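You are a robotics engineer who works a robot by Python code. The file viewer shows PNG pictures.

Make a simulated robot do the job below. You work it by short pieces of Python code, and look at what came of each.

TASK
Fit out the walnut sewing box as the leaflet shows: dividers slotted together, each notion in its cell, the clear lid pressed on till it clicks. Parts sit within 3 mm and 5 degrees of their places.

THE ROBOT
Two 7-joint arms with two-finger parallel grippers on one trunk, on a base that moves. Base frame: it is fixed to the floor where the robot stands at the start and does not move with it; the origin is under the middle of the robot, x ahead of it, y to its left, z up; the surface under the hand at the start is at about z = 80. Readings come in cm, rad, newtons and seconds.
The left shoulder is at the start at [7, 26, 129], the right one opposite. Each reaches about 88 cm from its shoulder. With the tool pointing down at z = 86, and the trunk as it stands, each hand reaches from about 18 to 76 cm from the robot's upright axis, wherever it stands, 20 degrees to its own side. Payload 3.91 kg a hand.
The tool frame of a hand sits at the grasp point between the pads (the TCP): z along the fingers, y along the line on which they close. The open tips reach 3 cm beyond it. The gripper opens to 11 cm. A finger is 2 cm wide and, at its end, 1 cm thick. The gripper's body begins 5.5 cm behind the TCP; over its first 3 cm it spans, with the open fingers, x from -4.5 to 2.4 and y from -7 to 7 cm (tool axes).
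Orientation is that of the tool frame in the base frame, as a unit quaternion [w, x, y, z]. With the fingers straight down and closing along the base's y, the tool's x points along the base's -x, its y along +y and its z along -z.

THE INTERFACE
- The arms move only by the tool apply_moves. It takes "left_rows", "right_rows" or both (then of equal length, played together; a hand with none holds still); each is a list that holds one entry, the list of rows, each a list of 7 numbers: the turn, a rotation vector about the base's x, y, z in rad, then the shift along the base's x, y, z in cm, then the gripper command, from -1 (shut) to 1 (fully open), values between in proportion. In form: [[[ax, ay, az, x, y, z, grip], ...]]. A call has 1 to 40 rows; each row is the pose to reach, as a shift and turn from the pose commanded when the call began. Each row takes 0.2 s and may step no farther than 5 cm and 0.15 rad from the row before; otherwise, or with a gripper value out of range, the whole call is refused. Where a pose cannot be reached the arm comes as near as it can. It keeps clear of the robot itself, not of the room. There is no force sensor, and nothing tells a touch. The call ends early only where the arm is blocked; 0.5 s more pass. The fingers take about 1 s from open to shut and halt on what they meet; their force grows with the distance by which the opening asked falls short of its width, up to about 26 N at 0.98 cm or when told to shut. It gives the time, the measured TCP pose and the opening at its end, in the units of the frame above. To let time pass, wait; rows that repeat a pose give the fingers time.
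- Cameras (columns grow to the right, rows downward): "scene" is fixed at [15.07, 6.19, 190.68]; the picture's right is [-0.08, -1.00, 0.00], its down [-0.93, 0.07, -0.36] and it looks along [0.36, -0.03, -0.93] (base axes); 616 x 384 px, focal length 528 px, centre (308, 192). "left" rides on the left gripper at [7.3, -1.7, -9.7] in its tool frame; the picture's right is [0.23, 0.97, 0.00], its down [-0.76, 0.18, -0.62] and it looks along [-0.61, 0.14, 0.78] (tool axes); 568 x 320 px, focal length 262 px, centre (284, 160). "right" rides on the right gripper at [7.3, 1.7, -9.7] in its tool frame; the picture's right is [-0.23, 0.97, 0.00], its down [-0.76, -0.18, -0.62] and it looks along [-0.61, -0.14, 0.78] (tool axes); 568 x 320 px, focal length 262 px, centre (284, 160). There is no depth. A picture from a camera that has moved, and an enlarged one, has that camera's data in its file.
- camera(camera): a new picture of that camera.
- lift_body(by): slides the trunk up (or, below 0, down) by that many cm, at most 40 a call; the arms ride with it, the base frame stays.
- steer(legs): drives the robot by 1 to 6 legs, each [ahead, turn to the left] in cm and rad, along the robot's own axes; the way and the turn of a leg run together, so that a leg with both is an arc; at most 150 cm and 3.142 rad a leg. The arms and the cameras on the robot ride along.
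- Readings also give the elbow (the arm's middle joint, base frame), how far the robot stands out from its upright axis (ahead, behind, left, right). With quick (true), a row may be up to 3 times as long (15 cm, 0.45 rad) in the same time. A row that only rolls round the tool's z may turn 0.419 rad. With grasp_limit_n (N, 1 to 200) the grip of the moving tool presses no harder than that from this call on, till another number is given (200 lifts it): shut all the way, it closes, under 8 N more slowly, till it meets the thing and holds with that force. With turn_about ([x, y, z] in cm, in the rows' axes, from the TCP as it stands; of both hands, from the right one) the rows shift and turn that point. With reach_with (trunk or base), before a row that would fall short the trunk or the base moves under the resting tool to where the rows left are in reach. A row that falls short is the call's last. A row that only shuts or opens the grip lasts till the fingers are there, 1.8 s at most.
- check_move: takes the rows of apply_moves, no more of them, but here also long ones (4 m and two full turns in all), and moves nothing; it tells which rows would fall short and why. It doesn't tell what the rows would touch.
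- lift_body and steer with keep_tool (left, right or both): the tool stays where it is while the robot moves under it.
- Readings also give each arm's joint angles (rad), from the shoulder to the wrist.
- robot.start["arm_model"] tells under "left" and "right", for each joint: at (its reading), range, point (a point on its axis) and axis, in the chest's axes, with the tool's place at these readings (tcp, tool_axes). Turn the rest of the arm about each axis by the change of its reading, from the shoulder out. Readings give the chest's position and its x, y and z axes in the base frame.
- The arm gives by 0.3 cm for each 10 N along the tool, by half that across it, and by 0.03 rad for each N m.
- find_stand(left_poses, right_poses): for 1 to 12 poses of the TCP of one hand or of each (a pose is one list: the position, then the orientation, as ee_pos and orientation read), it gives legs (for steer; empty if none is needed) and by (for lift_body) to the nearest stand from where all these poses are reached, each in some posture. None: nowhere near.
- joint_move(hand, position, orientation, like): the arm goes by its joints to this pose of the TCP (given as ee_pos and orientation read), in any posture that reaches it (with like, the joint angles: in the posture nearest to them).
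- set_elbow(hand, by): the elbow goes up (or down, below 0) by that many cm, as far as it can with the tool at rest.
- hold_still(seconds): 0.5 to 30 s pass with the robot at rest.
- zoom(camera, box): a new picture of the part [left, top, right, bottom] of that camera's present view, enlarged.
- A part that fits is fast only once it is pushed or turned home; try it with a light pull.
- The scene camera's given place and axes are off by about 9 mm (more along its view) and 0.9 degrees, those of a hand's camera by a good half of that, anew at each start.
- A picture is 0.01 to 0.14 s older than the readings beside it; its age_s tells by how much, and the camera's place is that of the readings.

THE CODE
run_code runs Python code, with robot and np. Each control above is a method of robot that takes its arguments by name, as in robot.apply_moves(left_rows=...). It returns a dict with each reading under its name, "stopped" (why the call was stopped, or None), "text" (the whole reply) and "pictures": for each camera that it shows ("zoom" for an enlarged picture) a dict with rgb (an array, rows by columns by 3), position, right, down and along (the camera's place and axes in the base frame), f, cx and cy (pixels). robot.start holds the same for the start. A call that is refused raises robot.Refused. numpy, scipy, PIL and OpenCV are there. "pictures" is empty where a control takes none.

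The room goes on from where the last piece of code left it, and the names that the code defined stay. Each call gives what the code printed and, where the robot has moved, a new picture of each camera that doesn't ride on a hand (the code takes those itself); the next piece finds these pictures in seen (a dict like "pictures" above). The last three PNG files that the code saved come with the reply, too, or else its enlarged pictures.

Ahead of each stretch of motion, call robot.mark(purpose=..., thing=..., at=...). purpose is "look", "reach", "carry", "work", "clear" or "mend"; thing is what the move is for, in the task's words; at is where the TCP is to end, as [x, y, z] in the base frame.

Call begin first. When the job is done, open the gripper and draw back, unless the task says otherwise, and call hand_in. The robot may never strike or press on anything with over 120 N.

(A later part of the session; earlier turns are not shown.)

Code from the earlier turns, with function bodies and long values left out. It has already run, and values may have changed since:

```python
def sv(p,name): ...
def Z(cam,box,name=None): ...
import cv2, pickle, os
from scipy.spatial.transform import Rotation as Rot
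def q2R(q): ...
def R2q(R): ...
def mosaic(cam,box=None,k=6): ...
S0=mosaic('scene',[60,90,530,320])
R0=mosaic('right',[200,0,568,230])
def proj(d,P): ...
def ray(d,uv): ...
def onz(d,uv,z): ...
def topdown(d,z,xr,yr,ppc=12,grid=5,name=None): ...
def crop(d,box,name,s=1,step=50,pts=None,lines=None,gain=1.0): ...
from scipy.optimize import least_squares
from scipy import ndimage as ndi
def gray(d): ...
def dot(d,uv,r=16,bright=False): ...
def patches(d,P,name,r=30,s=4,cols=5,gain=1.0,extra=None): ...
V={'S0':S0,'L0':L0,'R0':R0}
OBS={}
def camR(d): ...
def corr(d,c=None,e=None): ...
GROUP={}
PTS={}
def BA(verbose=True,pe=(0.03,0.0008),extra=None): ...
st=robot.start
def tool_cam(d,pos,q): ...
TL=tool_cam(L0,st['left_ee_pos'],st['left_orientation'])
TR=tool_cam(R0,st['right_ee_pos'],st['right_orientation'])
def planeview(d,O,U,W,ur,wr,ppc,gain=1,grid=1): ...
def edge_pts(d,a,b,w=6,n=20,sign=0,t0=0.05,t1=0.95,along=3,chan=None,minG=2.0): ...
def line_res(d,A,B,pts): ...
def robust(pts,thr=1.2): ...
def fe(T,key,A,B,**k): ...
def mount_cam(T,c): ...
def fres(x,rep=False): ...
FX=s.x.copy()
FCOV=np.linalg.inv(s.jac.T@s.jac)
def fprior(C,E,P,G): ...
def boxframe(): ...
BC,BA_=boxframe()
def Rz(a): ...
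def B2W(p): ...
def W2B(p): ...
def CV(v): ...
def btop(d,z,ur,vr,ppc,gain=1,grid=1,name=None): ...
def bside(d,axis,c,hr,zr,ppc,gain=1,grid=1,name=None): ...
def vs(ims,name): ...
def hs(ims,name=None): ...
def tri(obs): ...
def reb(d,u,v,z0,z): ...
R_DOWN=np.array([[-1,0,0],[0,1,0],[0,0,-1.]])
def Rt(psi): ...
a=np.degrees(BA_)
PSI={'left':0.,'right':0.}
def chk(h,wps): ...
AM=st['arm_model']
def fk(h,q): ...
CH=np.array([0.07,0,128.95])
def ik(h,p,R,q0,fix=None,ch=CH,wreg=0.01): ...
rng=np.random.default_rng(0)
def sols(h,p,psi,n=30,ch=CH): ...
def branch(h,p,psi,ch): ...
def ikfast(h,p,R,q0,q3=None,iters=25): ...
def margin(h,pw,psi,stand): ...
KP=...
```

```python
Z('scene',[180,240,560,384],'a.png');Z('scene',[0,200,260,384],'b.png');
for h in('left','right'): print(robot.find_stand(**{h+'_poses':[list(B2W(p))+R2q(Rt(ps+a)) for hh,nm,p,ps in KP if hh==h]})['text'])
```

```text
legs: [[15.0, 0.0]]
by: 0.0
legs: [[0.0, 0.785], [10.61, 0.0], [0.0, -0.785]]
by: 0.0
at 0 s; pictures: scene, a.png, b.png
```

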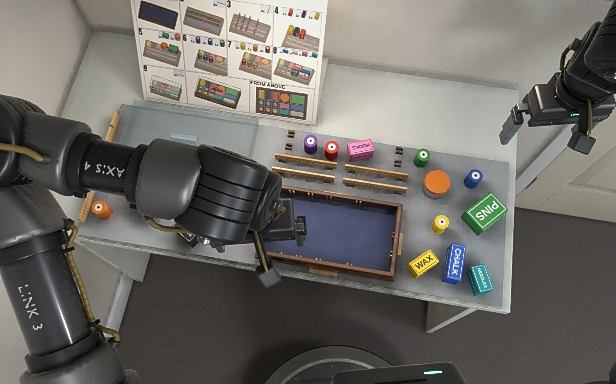

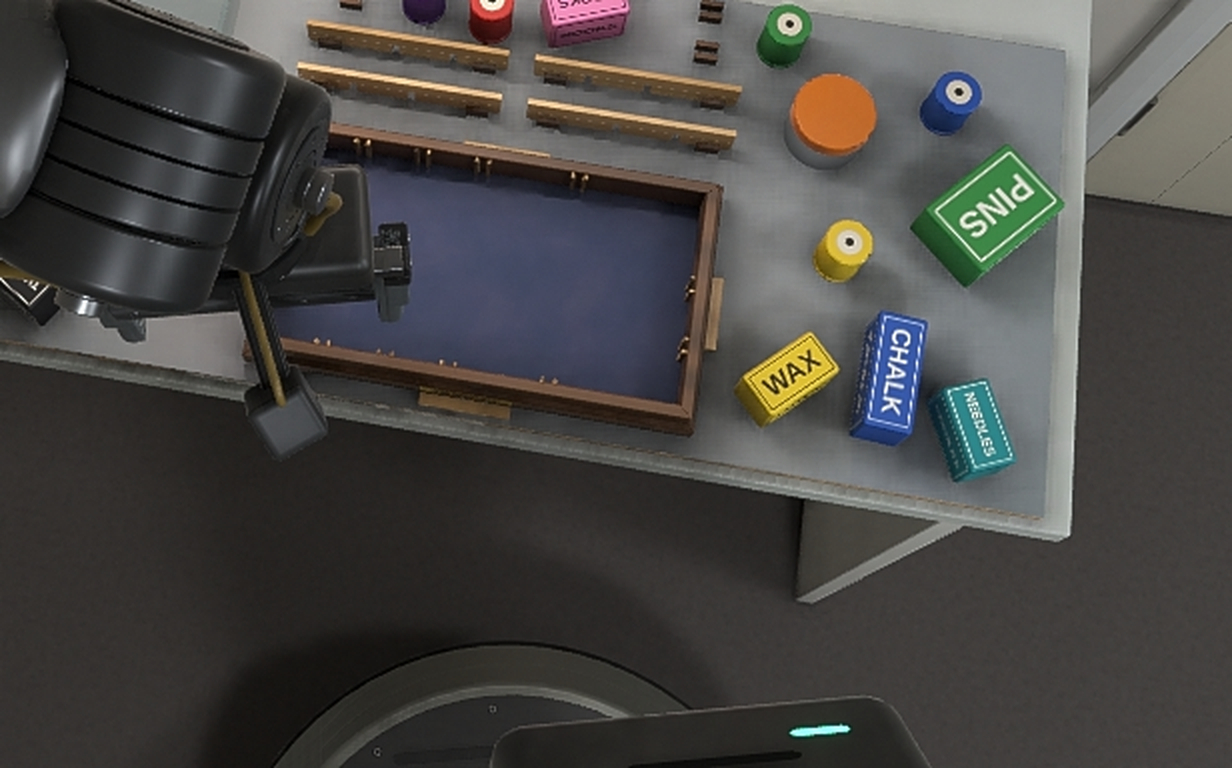

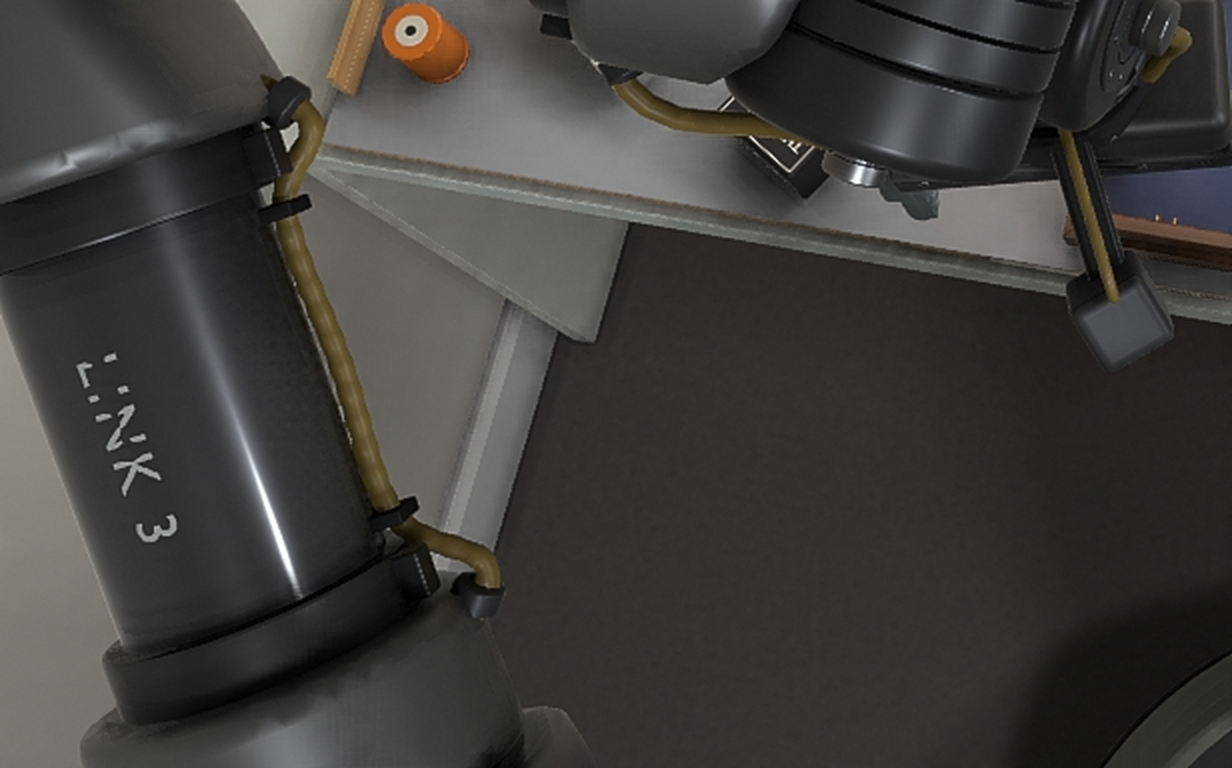

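```python
LAST=dict(st); GRIP={'left':11.,'right':11.}; LOG=[]
def upd(r):
    for k,v in r.items():
        if k not in('pictures','text'): LAST[k]=v
    if r.get('stopped'): print('STOPPED:',r['stopped'])
    return r
def yaw_of(R,near):
    M=R@R_DOWN.T; y=np.degrees(np.arctan2(M[1,0]-M[0,1],M[0,0]+M[1,1])); return near+((y-near+180)%360-180)
def pose(h): return np.array(LAST[h+'_ee_pos']),q2R(LAST[h+'_orientation'])
def show(h):
    p,R=pose(h);ps=yaw_of(R,PSI[h]);tilt=Rot.from_matrix(R@Rt(ps).T).as_rotvec()
    print(h,'B',np.round(W2B(p),2),'yawB %.2f'%(ps-np.degrees(BA_)),'tiltB',np.round(tilt@Rz(BA_),4)[:2],'grip',LAST[h+'_grip_width'],'q',LAST[h+'_joint angles'],'t',LAST['time_s'])
def plan(h,wps,vmax=4.0,wmax=0.135,blend=2.5,ease=True,vend=None,nmin=1):
    """wps: list of (world pos, yaw deg in base, opening cm). Returns rows from the measured pose."""
    p0,R0=pose(h);ps0=yaw_of(R0,PSI[h]);tilt=Rot.from_matrix(Rt(ps0)@R0.T).as_rotvec()
    X=np.array([np.r_[p0,np.radians(ps0),GRIP[h]]]+[np.r_[p,np.radians(ps),g] for p,ps,g in wps])
    sc=np.array([1/vmax]*3+[1/wmax]); segs=[]
    for A,B in zip(X[:-1],X[1:]):
        dl=B-A;T=max(np.linalg.norm(dl[:3])/vmax,abs(dl[3])/wmax,1e-3)
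        segs.append(T)
    ts=np.r_[0,np.cumsum(segs)];dt=.02;tt=np.arange(0,ts[-1]+dt,dt)
    Y=np.stack([np.interp(tt,ts,X[:,k]) for k in range(5)],1)
    w=int((blend if len(wps)>1 else 0)/vmax/dt*2)
    if w>1:
        Y=np.vstack([np.repeat(Y[:1],w,0),Y,np.repeat(Y[-1:],w,0)]);Y=ndi.uniform_filter1d(Y,w,axis=0,mode='nearest')
    ds=np.maximum(np.linalg.norm(np.diff(Y[:,:3],axis=0),axis=1)/vmax,np.abs(np.diff(Y[:,3]))/wmax)+1e-9
    s=np.r_[0,np.cumsum(ds)];S=s[-1]
    n=max(nmin,int(np.ceil(S+(1.6 if ease and S>1 else 0))))
    if ease and n>=3:
        v=np.ones(n);v[0]=.45;v[-1]=.3
        if n>=5:v[1]=.85;v[-2]=.7
    else: v=np.ones(n)
    u=np.cumsum(v)/v.sum()*S
    Z_=np.stack([np.interp(u,s,Y[:,k]) for k in range(5)],1);Z_[-1]=X[-1]
    rows=[]
    for i,z in enumerate(Z_):
        f=min(1,(i+1)/max(1,n*.6))
        dpsi=z[3]-X[0,3]
        Rr=Rz(dpsi)@Rot.from_rotvec(tilt*f).as_matrix()
        rv=Rot.from_matrix(Rr).as_rotvec()
        if abs(dpsi)>2.5:
            ang=np.linalg.norm(rv);ax=rv/ang
            rv=min([ax*(ang+2*np.pi*k) for k in(-1,0,1)],key=lambda r:abs(r[2]-dpsi))
        rows.append([float(x) for x in np.r_[rv,z[:3]-p0,np.clip(z[4]/11*2-1,-1,1)]])
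    return rows
def go(h,wps,check=True,opts={},**k):
    rows=plan(h,wps,**k)
    assert len(rows)<=40,len(rows)
    if check:
        c=robot.check_move(**{h+'_rows':[rows]})
        if 'fall short' in c['text']: print(c['text']); raise RuntimeError('short')
    r=upd(robot.apply_moves(**{h+'_rows':[rows]},**opts)); PSI[h]=wps[-1][1];GRIP[h]=wps[-1][2]
    if 'short' in r['text']: print(r['text'])
    LOG.append((h,wps[-1],pose(h)));show(h);return r
def Wp(u,v,z,yawB,g): return (B2W([u,v,z]),yawB+np.degrees(BA_),g)
def mark(purpose,thing,u,v,z): robot.mark(purpose=purpose,thing=thing,at=[float(x) for x in np.round(B2W([u,v,z]),1)])
mark('reach','long divider',4.1,38.3,85)
r=upd(robot.steer(legs=[[6,0]]));print(r['text'])
r=go('left',[Wp(4.1,38.3,100,90,6)]);print(r['text'])
```

```text
STOPPED: stopped in leg 1: the robot was blocked (the scanner: something stands in an arm's way); the commanded pose is now the measured one
time_s: 4.7
left_ee_pos: [41.25, 12.2, 115.54]
left_orientation: [0.0, 0.0, 1.0, 0.0]
left_grip_width: 11.0
left_joint angles: [2.005, 0.347, -1.562, 2.344, -1.388, 0.4, -2.677]
left_elbow: [44.43, 35.8, 144.5]
right_ee_pos: [55.67, -34.63, 115.14]
right_orientation: [-0.001, 0.0, 1.0, 0.0]
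right_grip_width: 11.0
right_joint angles: [2.098, 0.761, -1.979, 1.792, -1.459, 0.358, 2.545]
right_elbow: [37.26, -50.04, 142.72]
trunk travel left (down, up): [-80.0, 14.0]
robot x, y, heading: [4.55, 0.34, -0.001]
stands out: [56.6, 28.4, 42.6, 58.0]
chest position: [4.48, 0.0, 129.1]
chest axes: [[1.0, -0.0005, 0.0002], [0.0005, 1.0, 0.0002], [-0.0002, -0.0002, 1.0]]
stopped in leg 1: the robot was blocked (the scanner: something stands in an arm's way); the commanded pose is now the measured one
left B [  4.04  38.48 100.26] yawB 90.10 tiltB [-0.0019  0.004 ] grip 6.01 q [1.81, 0.702, -2.108, 1.569, -1.19, 0.188, -2.536] t 7.8
time_s: 7.8
left_ee_pos: [60.25, 36.12, 100.26]
left_orientation: [-0.002, -0.614, 0.789, 0.001]
left_grip_width: 6.01
left_joint angles: [1.81, 0.702, -2.108, 1.569, -1.19, 0.188, -2.536]
left_elbow: [41.77, 48.42, 134.98]
right_ee_pos: [55.71, -34.61, 115.13]
right_orientation: [-0.001, 0.0, 1.0, 0.0]
right_grip_width: 11.0
right_joint angles: [2.098, 0.761, -1.979, 1.792, -1.459, 0.36, 2.545]
right_elbow: [37.26, -50.04, 142.72]
left joints allow a turn about the tool's z of: [0.524, -5.585]
trunk travel left (down, up): [-80.0, 14.0]
robot x, y, heading: [4.55, 0.34, -0.001]
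stands out: [61.8, 28.4, 56.7, 58.0]
chest position: [4.53, 0.02, 129.09]
chest axes: [[1.0, -0.0005, -0.0002], [0.0005, 1.0, 0.0], [0.0002, 0.0, 1.0]]
at 8 s; pictures: scene
```

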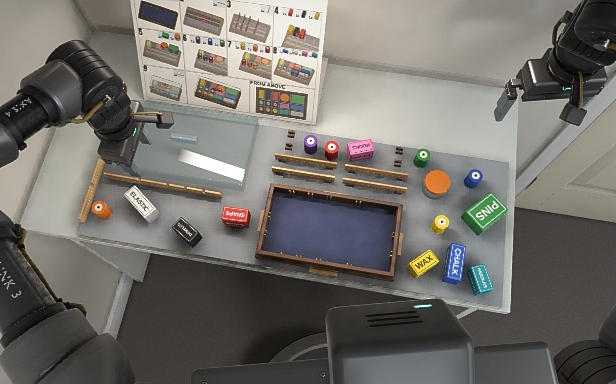

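```python
def snap(name,cam,box=None):
    d=mosaic(cam,box);d['read']=dict(LAST);V[name]=d
    if cam!='scene':
        p,R=pose(cam);print(name,'cam in tool',np.round(R.T@(d['position']-p),3),np.round(R.T@d['along'],4),np.round(R.T@d['right'],4))
    return d
S1=snap('S1','scene',[60,90,530,320]);L1=snap('L1','left',[0,0,568,230]);R1=snap('R1','right',[200,0,568,110])
btop(CV('S1'),83.32,(-10,26),(12,58),30,gain=1.1,grid=2,name='a.png')
btop(CV('L1'),83.32,(-10,26),(12,58),30,gain=1.1,grid=2,name='b.png')
crop(L1,[0,0,3408,1400],'c.png',s=.45,step=100);
```

```text
L1 cam in tool [ 7.481 -1.697 -9.713] [-0.6064  0.1419  0.7824] [ 0.2274  0.9738 -0.0004]
R1 cam in tool [ 7.32   1.63  -9.755] [-0.6077 -0.1424  0.7813] [-0.2289  0.9735 -0.0008]
at 8 s; pictures: a.png, b.png, c.png
```

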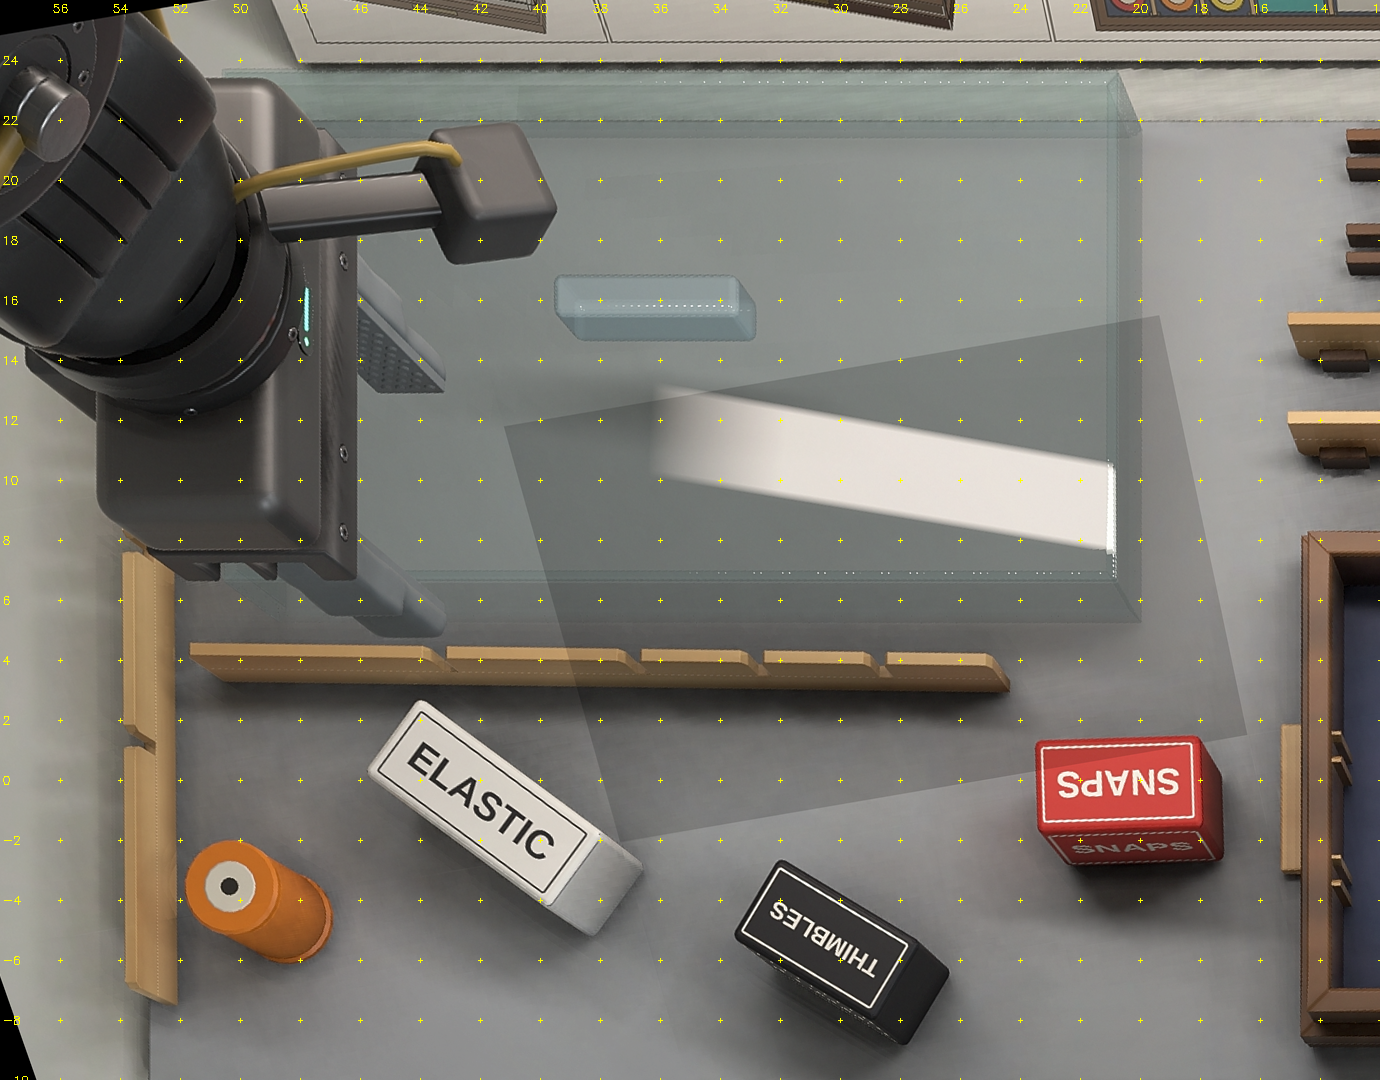

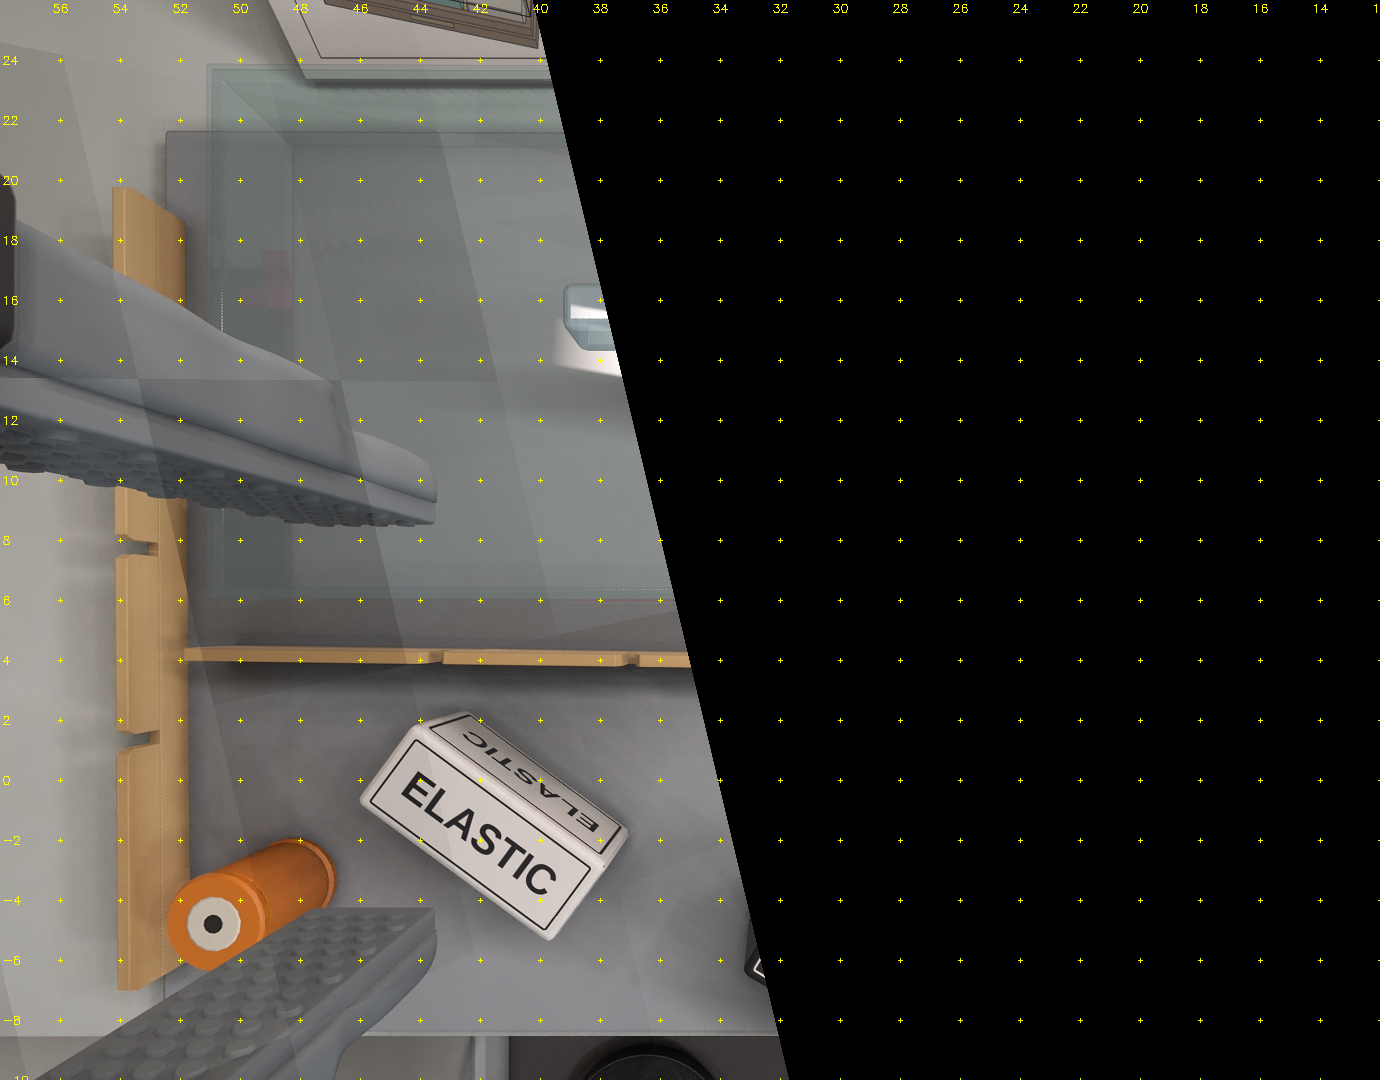

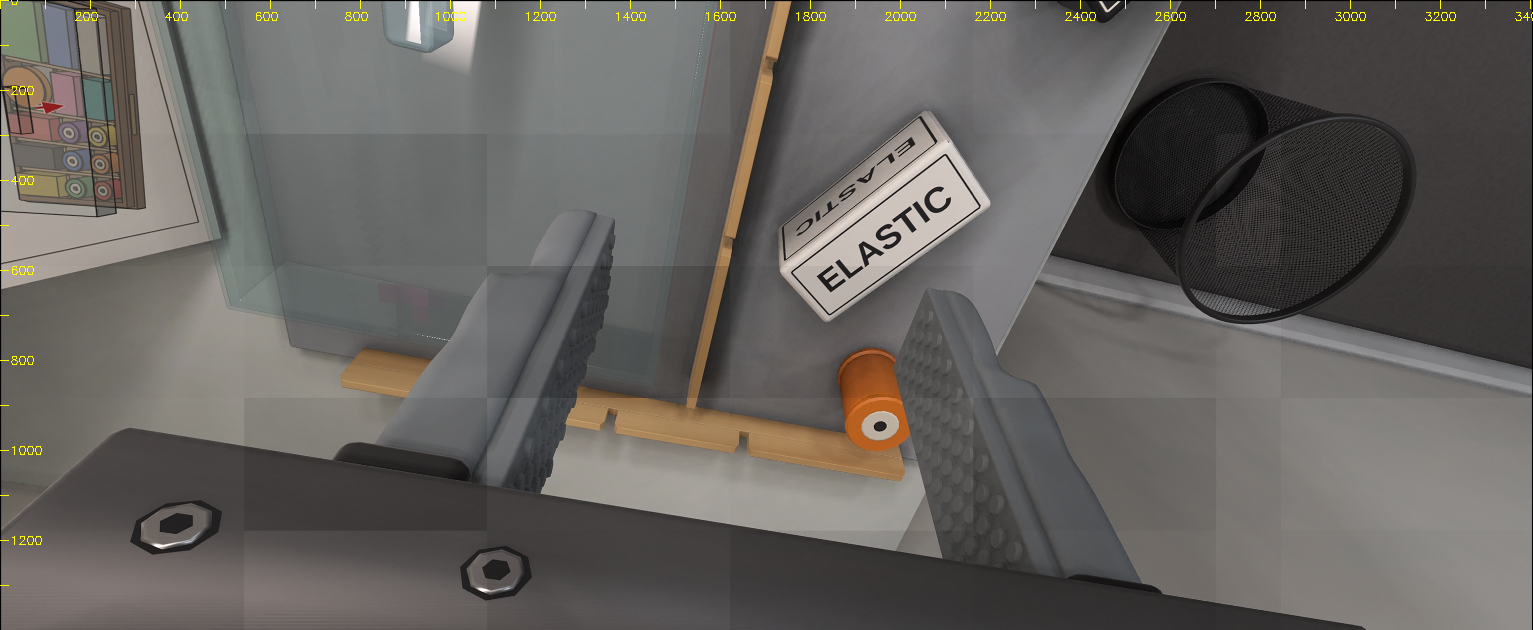

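```python
def pb(v,u_,v_,z=83.32): return tuple(proj(CV(v),B2W([u_,v_,z])))
def im2b(x,y,ur1=26,vr1=58,ppc=30): return ur1-y/ppc,vr1-x/ppc
gS={'E1':(419,708),'E2':(586,833),'E3':(546,893),'E4':(378,769),'matBL':(None),'leafBL':(313,46),'BfarO':None}
S1g={k:pb('S1',*im2b(*p)) for k,p in {'E1':(419,708),'E2':(586,833),'E3':(546,893),'E4':(378,769),'Bn':(126,982),'An4':(447,646),'An4f':(447,659),'Aend':(190,643),'Aendf':(190,655)}.items()}
L1g={k:pb('L1',*im2b(*p)) for k,p in {'E1':(416,740),'E2':(590,869),'E3':(546,929),'E4':(371,801),'Bn':(118,990),'An4':(444,651),'An4f':(444,664),'Aend':(184,648),'Aendf':(184,660),'leafBL':(321,58),'matBL':(166,131)}.items()}
S0g={k:pb('S0',30-y/28,60-x/28) for k,(x,y) in {'leafBL':(352,152),'matBL':(197,225)}.items()}
patches(S1,S1g,'a.png',r=20,s=6);patches(L1,L1g,'b.png',r=20,s=6);patches(S0,S0g,'c.png',r=20,s=6)
print(R1['position']-R0['position'])
```

```text
[ 4.4  -0.03 -0.01]
at 8 s; pictures: a.png, b.png, c.png
```

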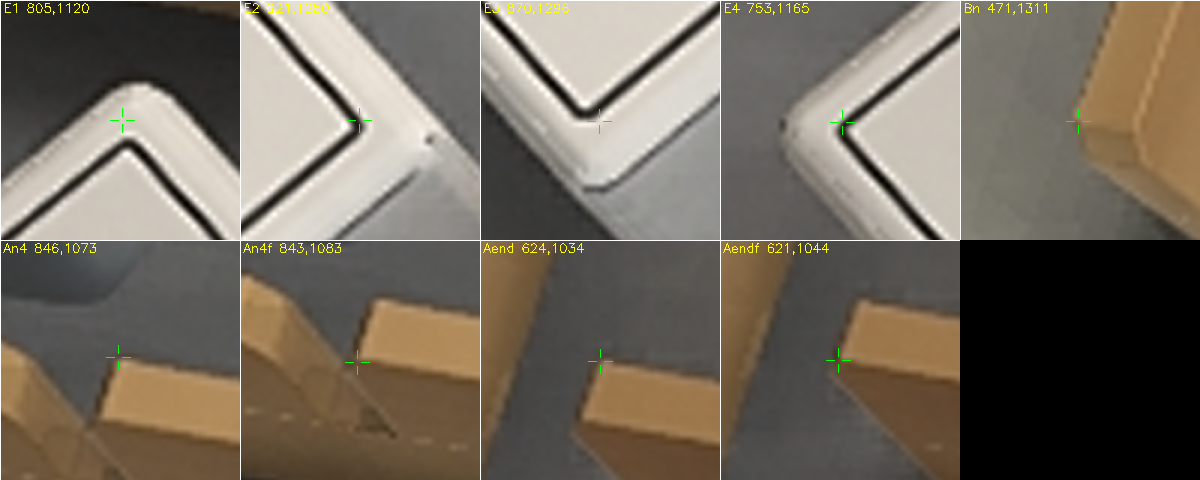

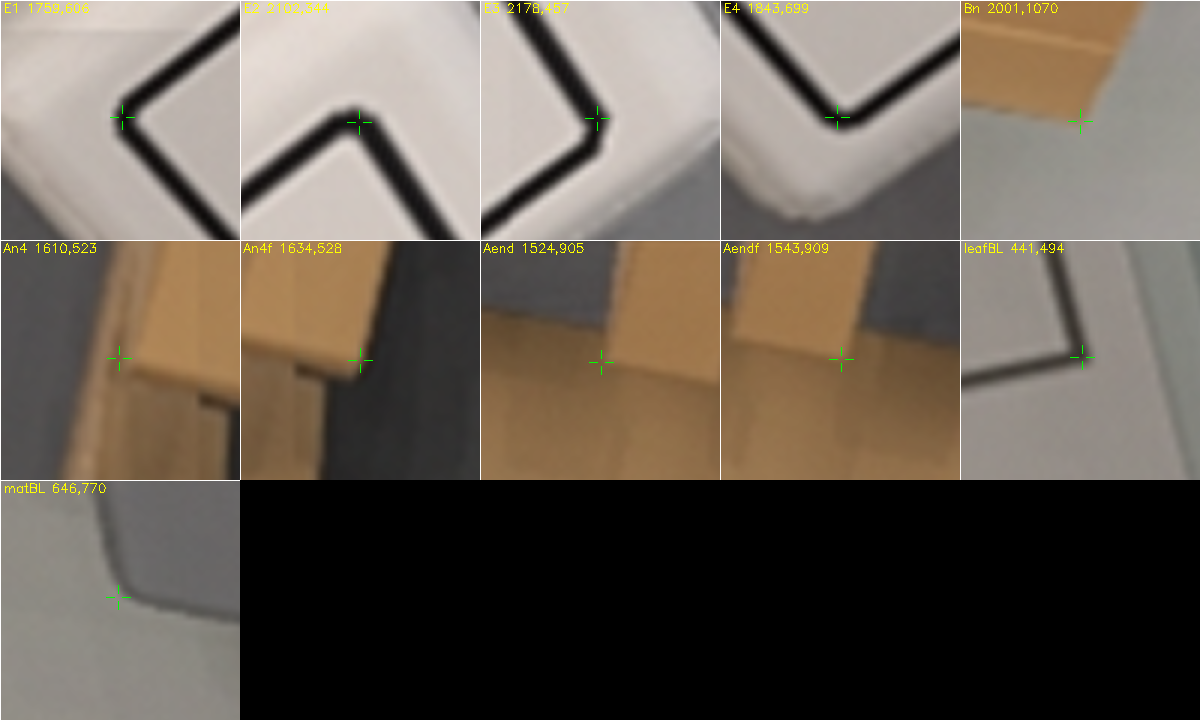

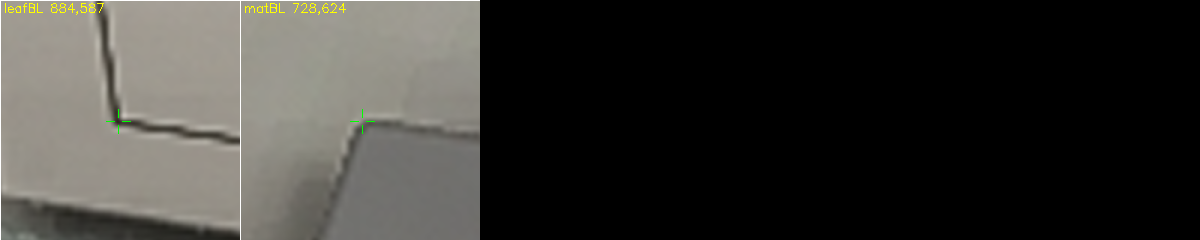

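```python
def adj(g,o,s=6): return {k:(g[k][0]+o[k][0]/s,g[k][1]+o[k][1]/s) for k in o}
OBS['S1']=adj(S1g,{'E1':(6,21),'E2':(4,7),'E3':(-15,-2),'E4':(-2,7),'Bn':(-1,1),'An4':(1,3),'An4f':(1,-2),'Aend':(0,0),'Aendf':(0,0)})
OBS['L1']=adj(L1g,{'E1':(-3,0),'E2':(-2,-6),'E3':(7,14),'E4':(5,7),'Bn':(3,2),'An4':(6,0),'An4f':(-2,5),'Aend':(3,-2),'Aendf':(8,-2),'leafBL':(0,2),'matBL':(4,-1)})
OBS['S0'].update(adj(S0g,{'leafBL':(-1,2),'matBL':(0,-1)}))
OBS['L1']['orange']=dot(L1,pb('L1',-4.8,50.9),22)
for k in('purple','red','green','blue','yellow','orange'): 
    OBS['S1'][k]=dot(S1,OBS['S0'][k]); print(k,np.round(np.array(OBS['S1'][k])-OBS['S0'][k],2),end=' ')
OBS['R1']={}
for k in('purple','red','green','blue'):
    uv=proj(CV('R1'),PTS[k])
    if 30<uv[0]<3370 and 30<uv[1]<600: OBS['R1'][k]=dot(R1,uv,22)
print(OBS['R1'])
for k in('E1','E2','E3','E4'): GROUP[k]='elastic'
for k in('Bn','An4','An4f','Aend','Aendf'): GROUP[k]='div'
Wf=np.linalg.cholesky(np.linalg.inv(FCOV[:12,:12]+np.diag(([.07**2]*3+[.001**2]*3)*2))).T
Ps=BA(extra=fprior,pe=(0.06,0.001))
MOUNT={}
for h,T,c in(('left',TL,FX[:6]),('right',TR,FX[6:12])):
    d=corr(T,c);MOUNT[h]=(d['position'],np.stack([d['right'],d['down'],d['along']],1))
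def seen_tool(d):
    pm,Rm=MOUNT[d['cam']];Rc=np.stack([d['right'],d['down'],d['along']],1);R=Rc@Rm.T;return d['position']-R@pm,R
BC,BA_=boxframe();print(BC,np.degrees(BA_))
for v,h,rd in(('L0','left',st),('L1','left',LAST),('R0','right',st),('R1','right',LAST)):
    p,R=seen_tool(CV(v));print(v,np.round(p,2),np.round(p-rd[h+'_ee_pos'],2),np.round(Rot.from_matrix(R@q2R(rd[h+'_orientation']).T).as_rotvec(),4))
for k in PTS: print(k,np.round(W2B(PTS[k]),2),end='; ')
```

```text
purple [ 0.   -0.01] red [0. 0.] green [0. 0.] blue [0. 0.] yellow [0. 0.] orange [0.01 0.  ] {'purple': (3325.33, 276.49), 'red': (3141.6, 240.92), 'green': (2281.07, 287.42), 'blue': (1812.67, 133.95)}
S0 rms 0.14 {}
L0 rms 0.24 {}
R0 rms 0.16 {}
S1 rms 0.16 {}
L1 rms 0.29 {}
R1 rms 0.05 {}
scene [ 0.3256  0.0694 -0.5488 -0.0035 -0.0101  0.0028] +- [0.2852 0.299  0.1546 0.0026 0.0023 0.0009]
left [ 0.0481  0.4679  0.6646 -0.0054  0.0048 -0.0003] +- [0.0596 0.0784 0.1118 0.0015 0.0011 0.0009]
right [-0.3384  0.2519 -0.3638  0.0094 -0.0023 -0.0067] +- [0.0685 0.0844 0.1193 0.0018 0.0011 0.0009]
{'div': (np.float64(83.45), np.float64(0.15)), 'elastic': (np.float64(84.98), np.float64(0.15)), 'rim': (np.float64(84.13), np.float64(0.17)), 'spool': (np.float64(84.98), np.float64(0.15))}
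L0 [ 0.0171  0.0107  0.0283  0.0001 -0.0005  0.0002]
R0 [-0.0043 -0.0079  0.0224 -0.0001 -0.      0.0004]
L1 [ 0.0072 -0.0159 -0.045  -0.0005 -0.0001 -0.    ]
R1 [-0.0177  0.0176 -0.0098  0.0001  0.0002 -0.0001]
[46.74060527 -0.18373868 84.13464707] -14.303660193856015
L0 [ 36.66  12.25 115.5 ] [-0.05 -0.    0.04] [-0.0003 -0.0006  0.0001]
L1 [ 60.13  35.96 100.02] [-0.12 -0.16 -0.24] [0.0013 0.0004 0.0005]
R0 [ 51.37 -34.64 115.09] [-0.08  0.03  0.05] [ 0.0002 -0.0005  0.0006]
R1 [ 55.75 -34.65 115.05] [ 0.04 -0.04 -0.08] [-0.0001  0.0001  0.0001]
BLi [ 7.13 13.51 84.13]; BLo [ 7.99 14.28 84.13]; BRi [  7.2  -13.54  84.13]; BRo [  7.97 -14.3   84.14]; D1l [15.54 15.07 83.45]; D1r [15.54  0.9  83.45]; D2l [12.24 15.07 83.45]; D2r [12.25  0.91 83.45]; D3l [15.53 -0.91 83.45]; D3r [ 15.53 -15.1   83.45]; D4l [12.24 -0.91 83.45]; D4r [ 12.24 -15.11  83.45]; FLi [-7.15 13.55 84.13]; FLo [-7.92 14.25 84.13]; FRi [ -7.18 -13.52  84.13]; FRo [ -7.92 -14.3   84.13]; blue [ 16.89 -29.25  84.98]; green [ 19.98 -17.63  84.98]; orange [-4.   49.59 84.98]; purple [19.13  7.5  84.98]; red [18.45  2.62 84.98]; yellow [  5.14 -22.93  84.98]; Aend [ 4.53 51.66 83.45]; Aendf [ 4.12 51.65 83.45]; An4 [ 4.41 43.06 83.45]; An4f [ 4.01 43.08 83.45]; Bn [-6.78 53.81 83.45]; E1 [ 1.74 43.29 84.98]; E2 [-2.28 37.84 84.98]; E3 [-4.2  39.27 84.98]; E4 [-0.19 44.71 84.98]; leafBL [25.73 48.51 81.1 ]; matBL [23.24 54.3  80.83];
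at 8 s; pictures: none, as the robot has not moved
```

```python
def pose(h):
    p=robot.camera(camera=h)['pictures'][h]; p=dict(p);p['cam']=h
    for k in('position','right','down','along'):p[k]=np.array(p[k])
    return seen_tool(corr(p))
show('left')
vs([bside(CV('S1'),'u',3.95,(37,53),(80,84.5),90,gain=1.3),bside(CV('S1'),'u',3.85,(23.5,39.5),(80,84.5),90,gain=1.3)],'a.png')
vs([btop(CV('S1'),84.13,(-8.5,8.5),(-15,15),48,gain=1.3)],'b.png')
def strip_fit(d,A,B,z,half=0.2,w=5,n=40,t0=.03,t1=.97):
    """top face of a divider from A to B (box u,v) at height z; returns edge points in box frame for both sides"""
    A=np.array(A,float);B=np.array(B,float);t=(B-A)/np.linalg.norm(B-A);nn=np.array([-t[1],t[0]]);out=[]
    for s in(-1,1):
        a_,b_=proj(d,B2W([np.r_[A+s*half*nn,z],np.r_[B+s*half*nn,z]]))
        c_=proj(d,B2W(np.r_[(A+B)/2,z]));tt=(b_-a_)/np.linalg.norm(b_-a_);sg=np.sign((c_-a_)@np.array([-tt[1],tt[0]]))
        p=robust(edge_pts(d,a_,b_,w=w,n=n,sign=sg,t0=t0,t1=t1,chan=[1,0,-.5]),1.0)
        out.append(W2B(onz(d,p,z))[:,:2] if len(p) else np.zeros((0,2)))
    return out
def linefit(P,ax):
    k=np.polyfit(P[:,ax],P[:,1-ax],1);return k
for v,seg in(('S1',((3.97,25),(4.32,51.5))),('L1',((4.1,35.5),(4.32,51.5))),('L0',((3.97,25),(4.2,42)))):
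    for P in strip_fit(CV(v),*seg,83.45):
        k=linefit(P,1);print(v,len(P),'u at 38.25: %.3f'%np.polyval(k,38.25),'slope %.4f'%k[0])
```

```text
left B [  4.03  38.35 100.07] yawB 90.12 tiltB [-0.0003  0.005 ] grip 6.01 q [1.81, 0.702, -2.108, 1.569, -1.19, 0.188, -2.536] t 7.8
S1 36 u at 38.25: 4.350 slope 0.0130
S1 36 u at 38.25: 3.954 slope 0.0131
L1 16 u at 38.25: 4.324 slope 0.0128
L1 38 u at 38.25: 3.932 slope 0.0135
L0 37 u at 38.25: 4.346 slope 0.0131
L0 35 u at 38.25: 3.943 slope 0.0130
at 8 s; pictures: a.png, b.png
```

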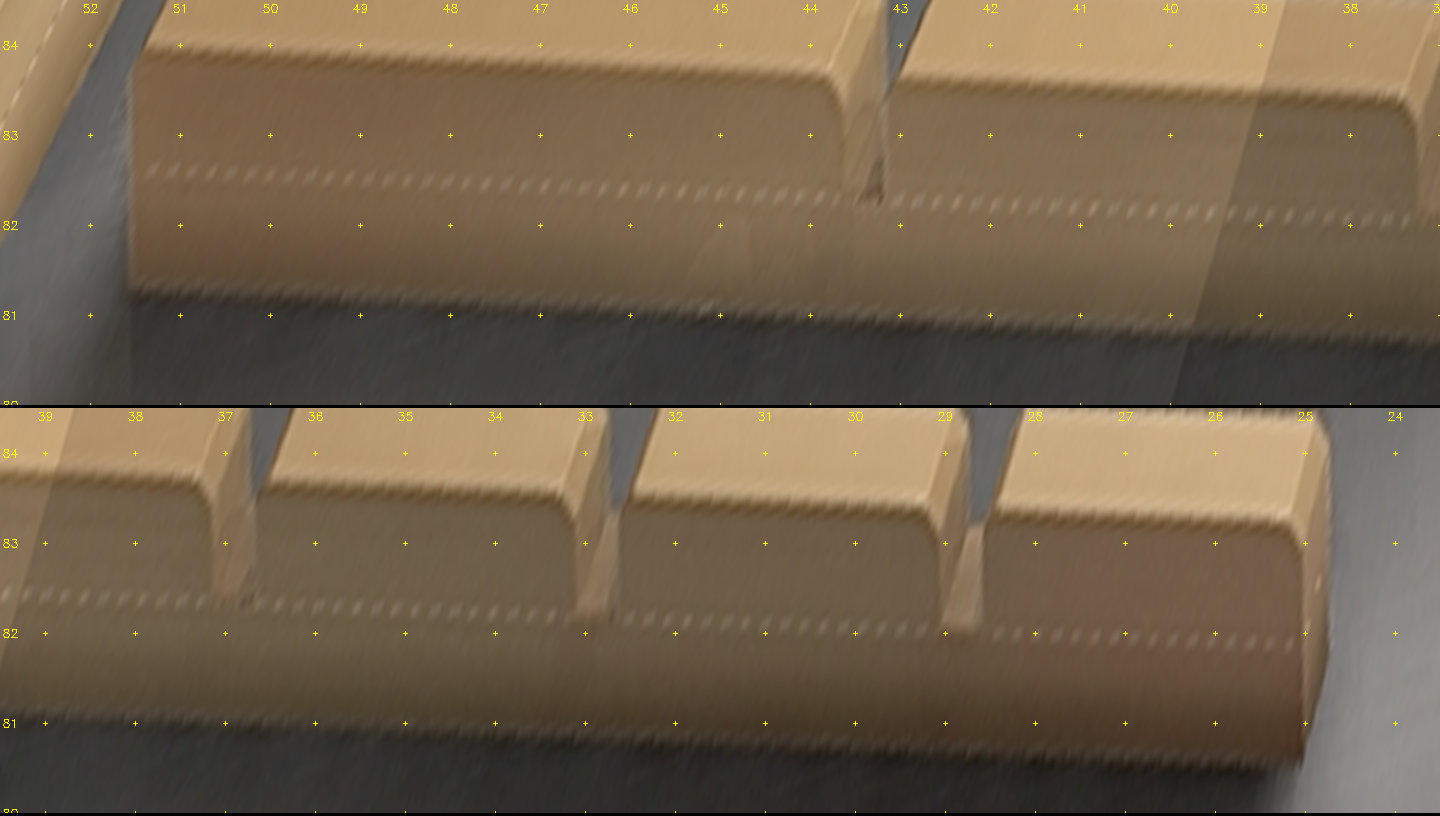

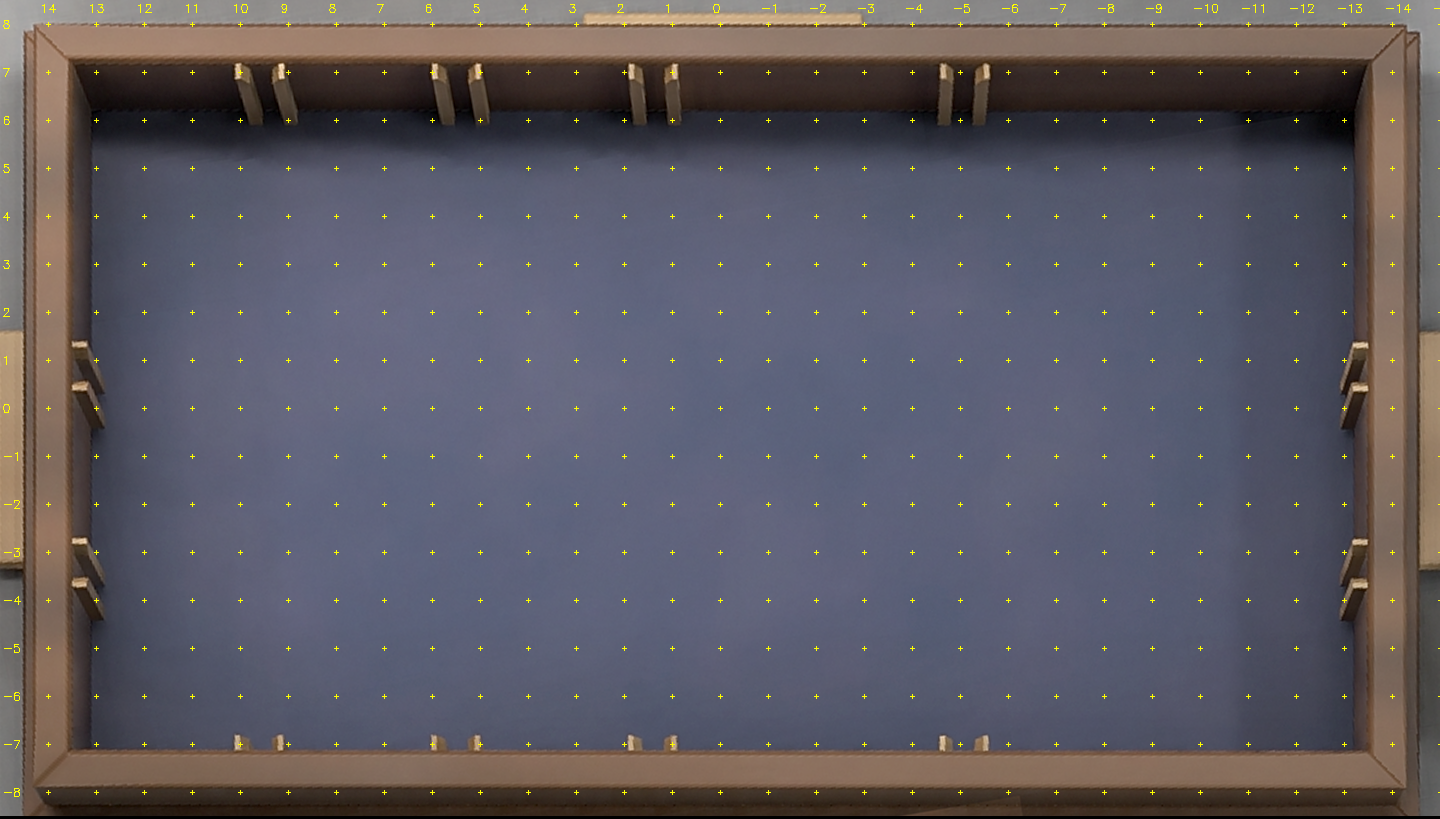

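```python
mark('reach','long divider',4.15,38.39,84.85)
go('left',[Wp(4.15,38.39,98,89.25,1.3),Wp(4.15,38.39,84.85,89.25,1.3)],vmax=2.2,blend=0)
L2=snap('L2','left',[150,0,420,200])
crop(L2,[900,0,2520,1200],'a.png',s=.8,step=100,lines=[proj(CV('L2'),B2W([[4.15+s+0.013*(v0-38.25),v0,83.45] for v0 in(33,52)])) for s in(-.2,.2)]);
```

```text
STOPPED: stopped in row 9 (left hand): the arm was blocked; the commanded pose is now the measured one
left B [ 4.68 38.49 87.78] yawB 89.21 tiltB [ 0.0077 -0.0357] grip 1.21 q [1.555, 0.654, -2.131, 1.415, -0.976, 0.047, -2.616] t 11.0
L2 cam in tool [ 7.304 -1.774 -9.916] [-0.6053  0.1408  0.7834] [0.2269 0.974  0.0001]
at 11 s; pictures: scene, a.png
```

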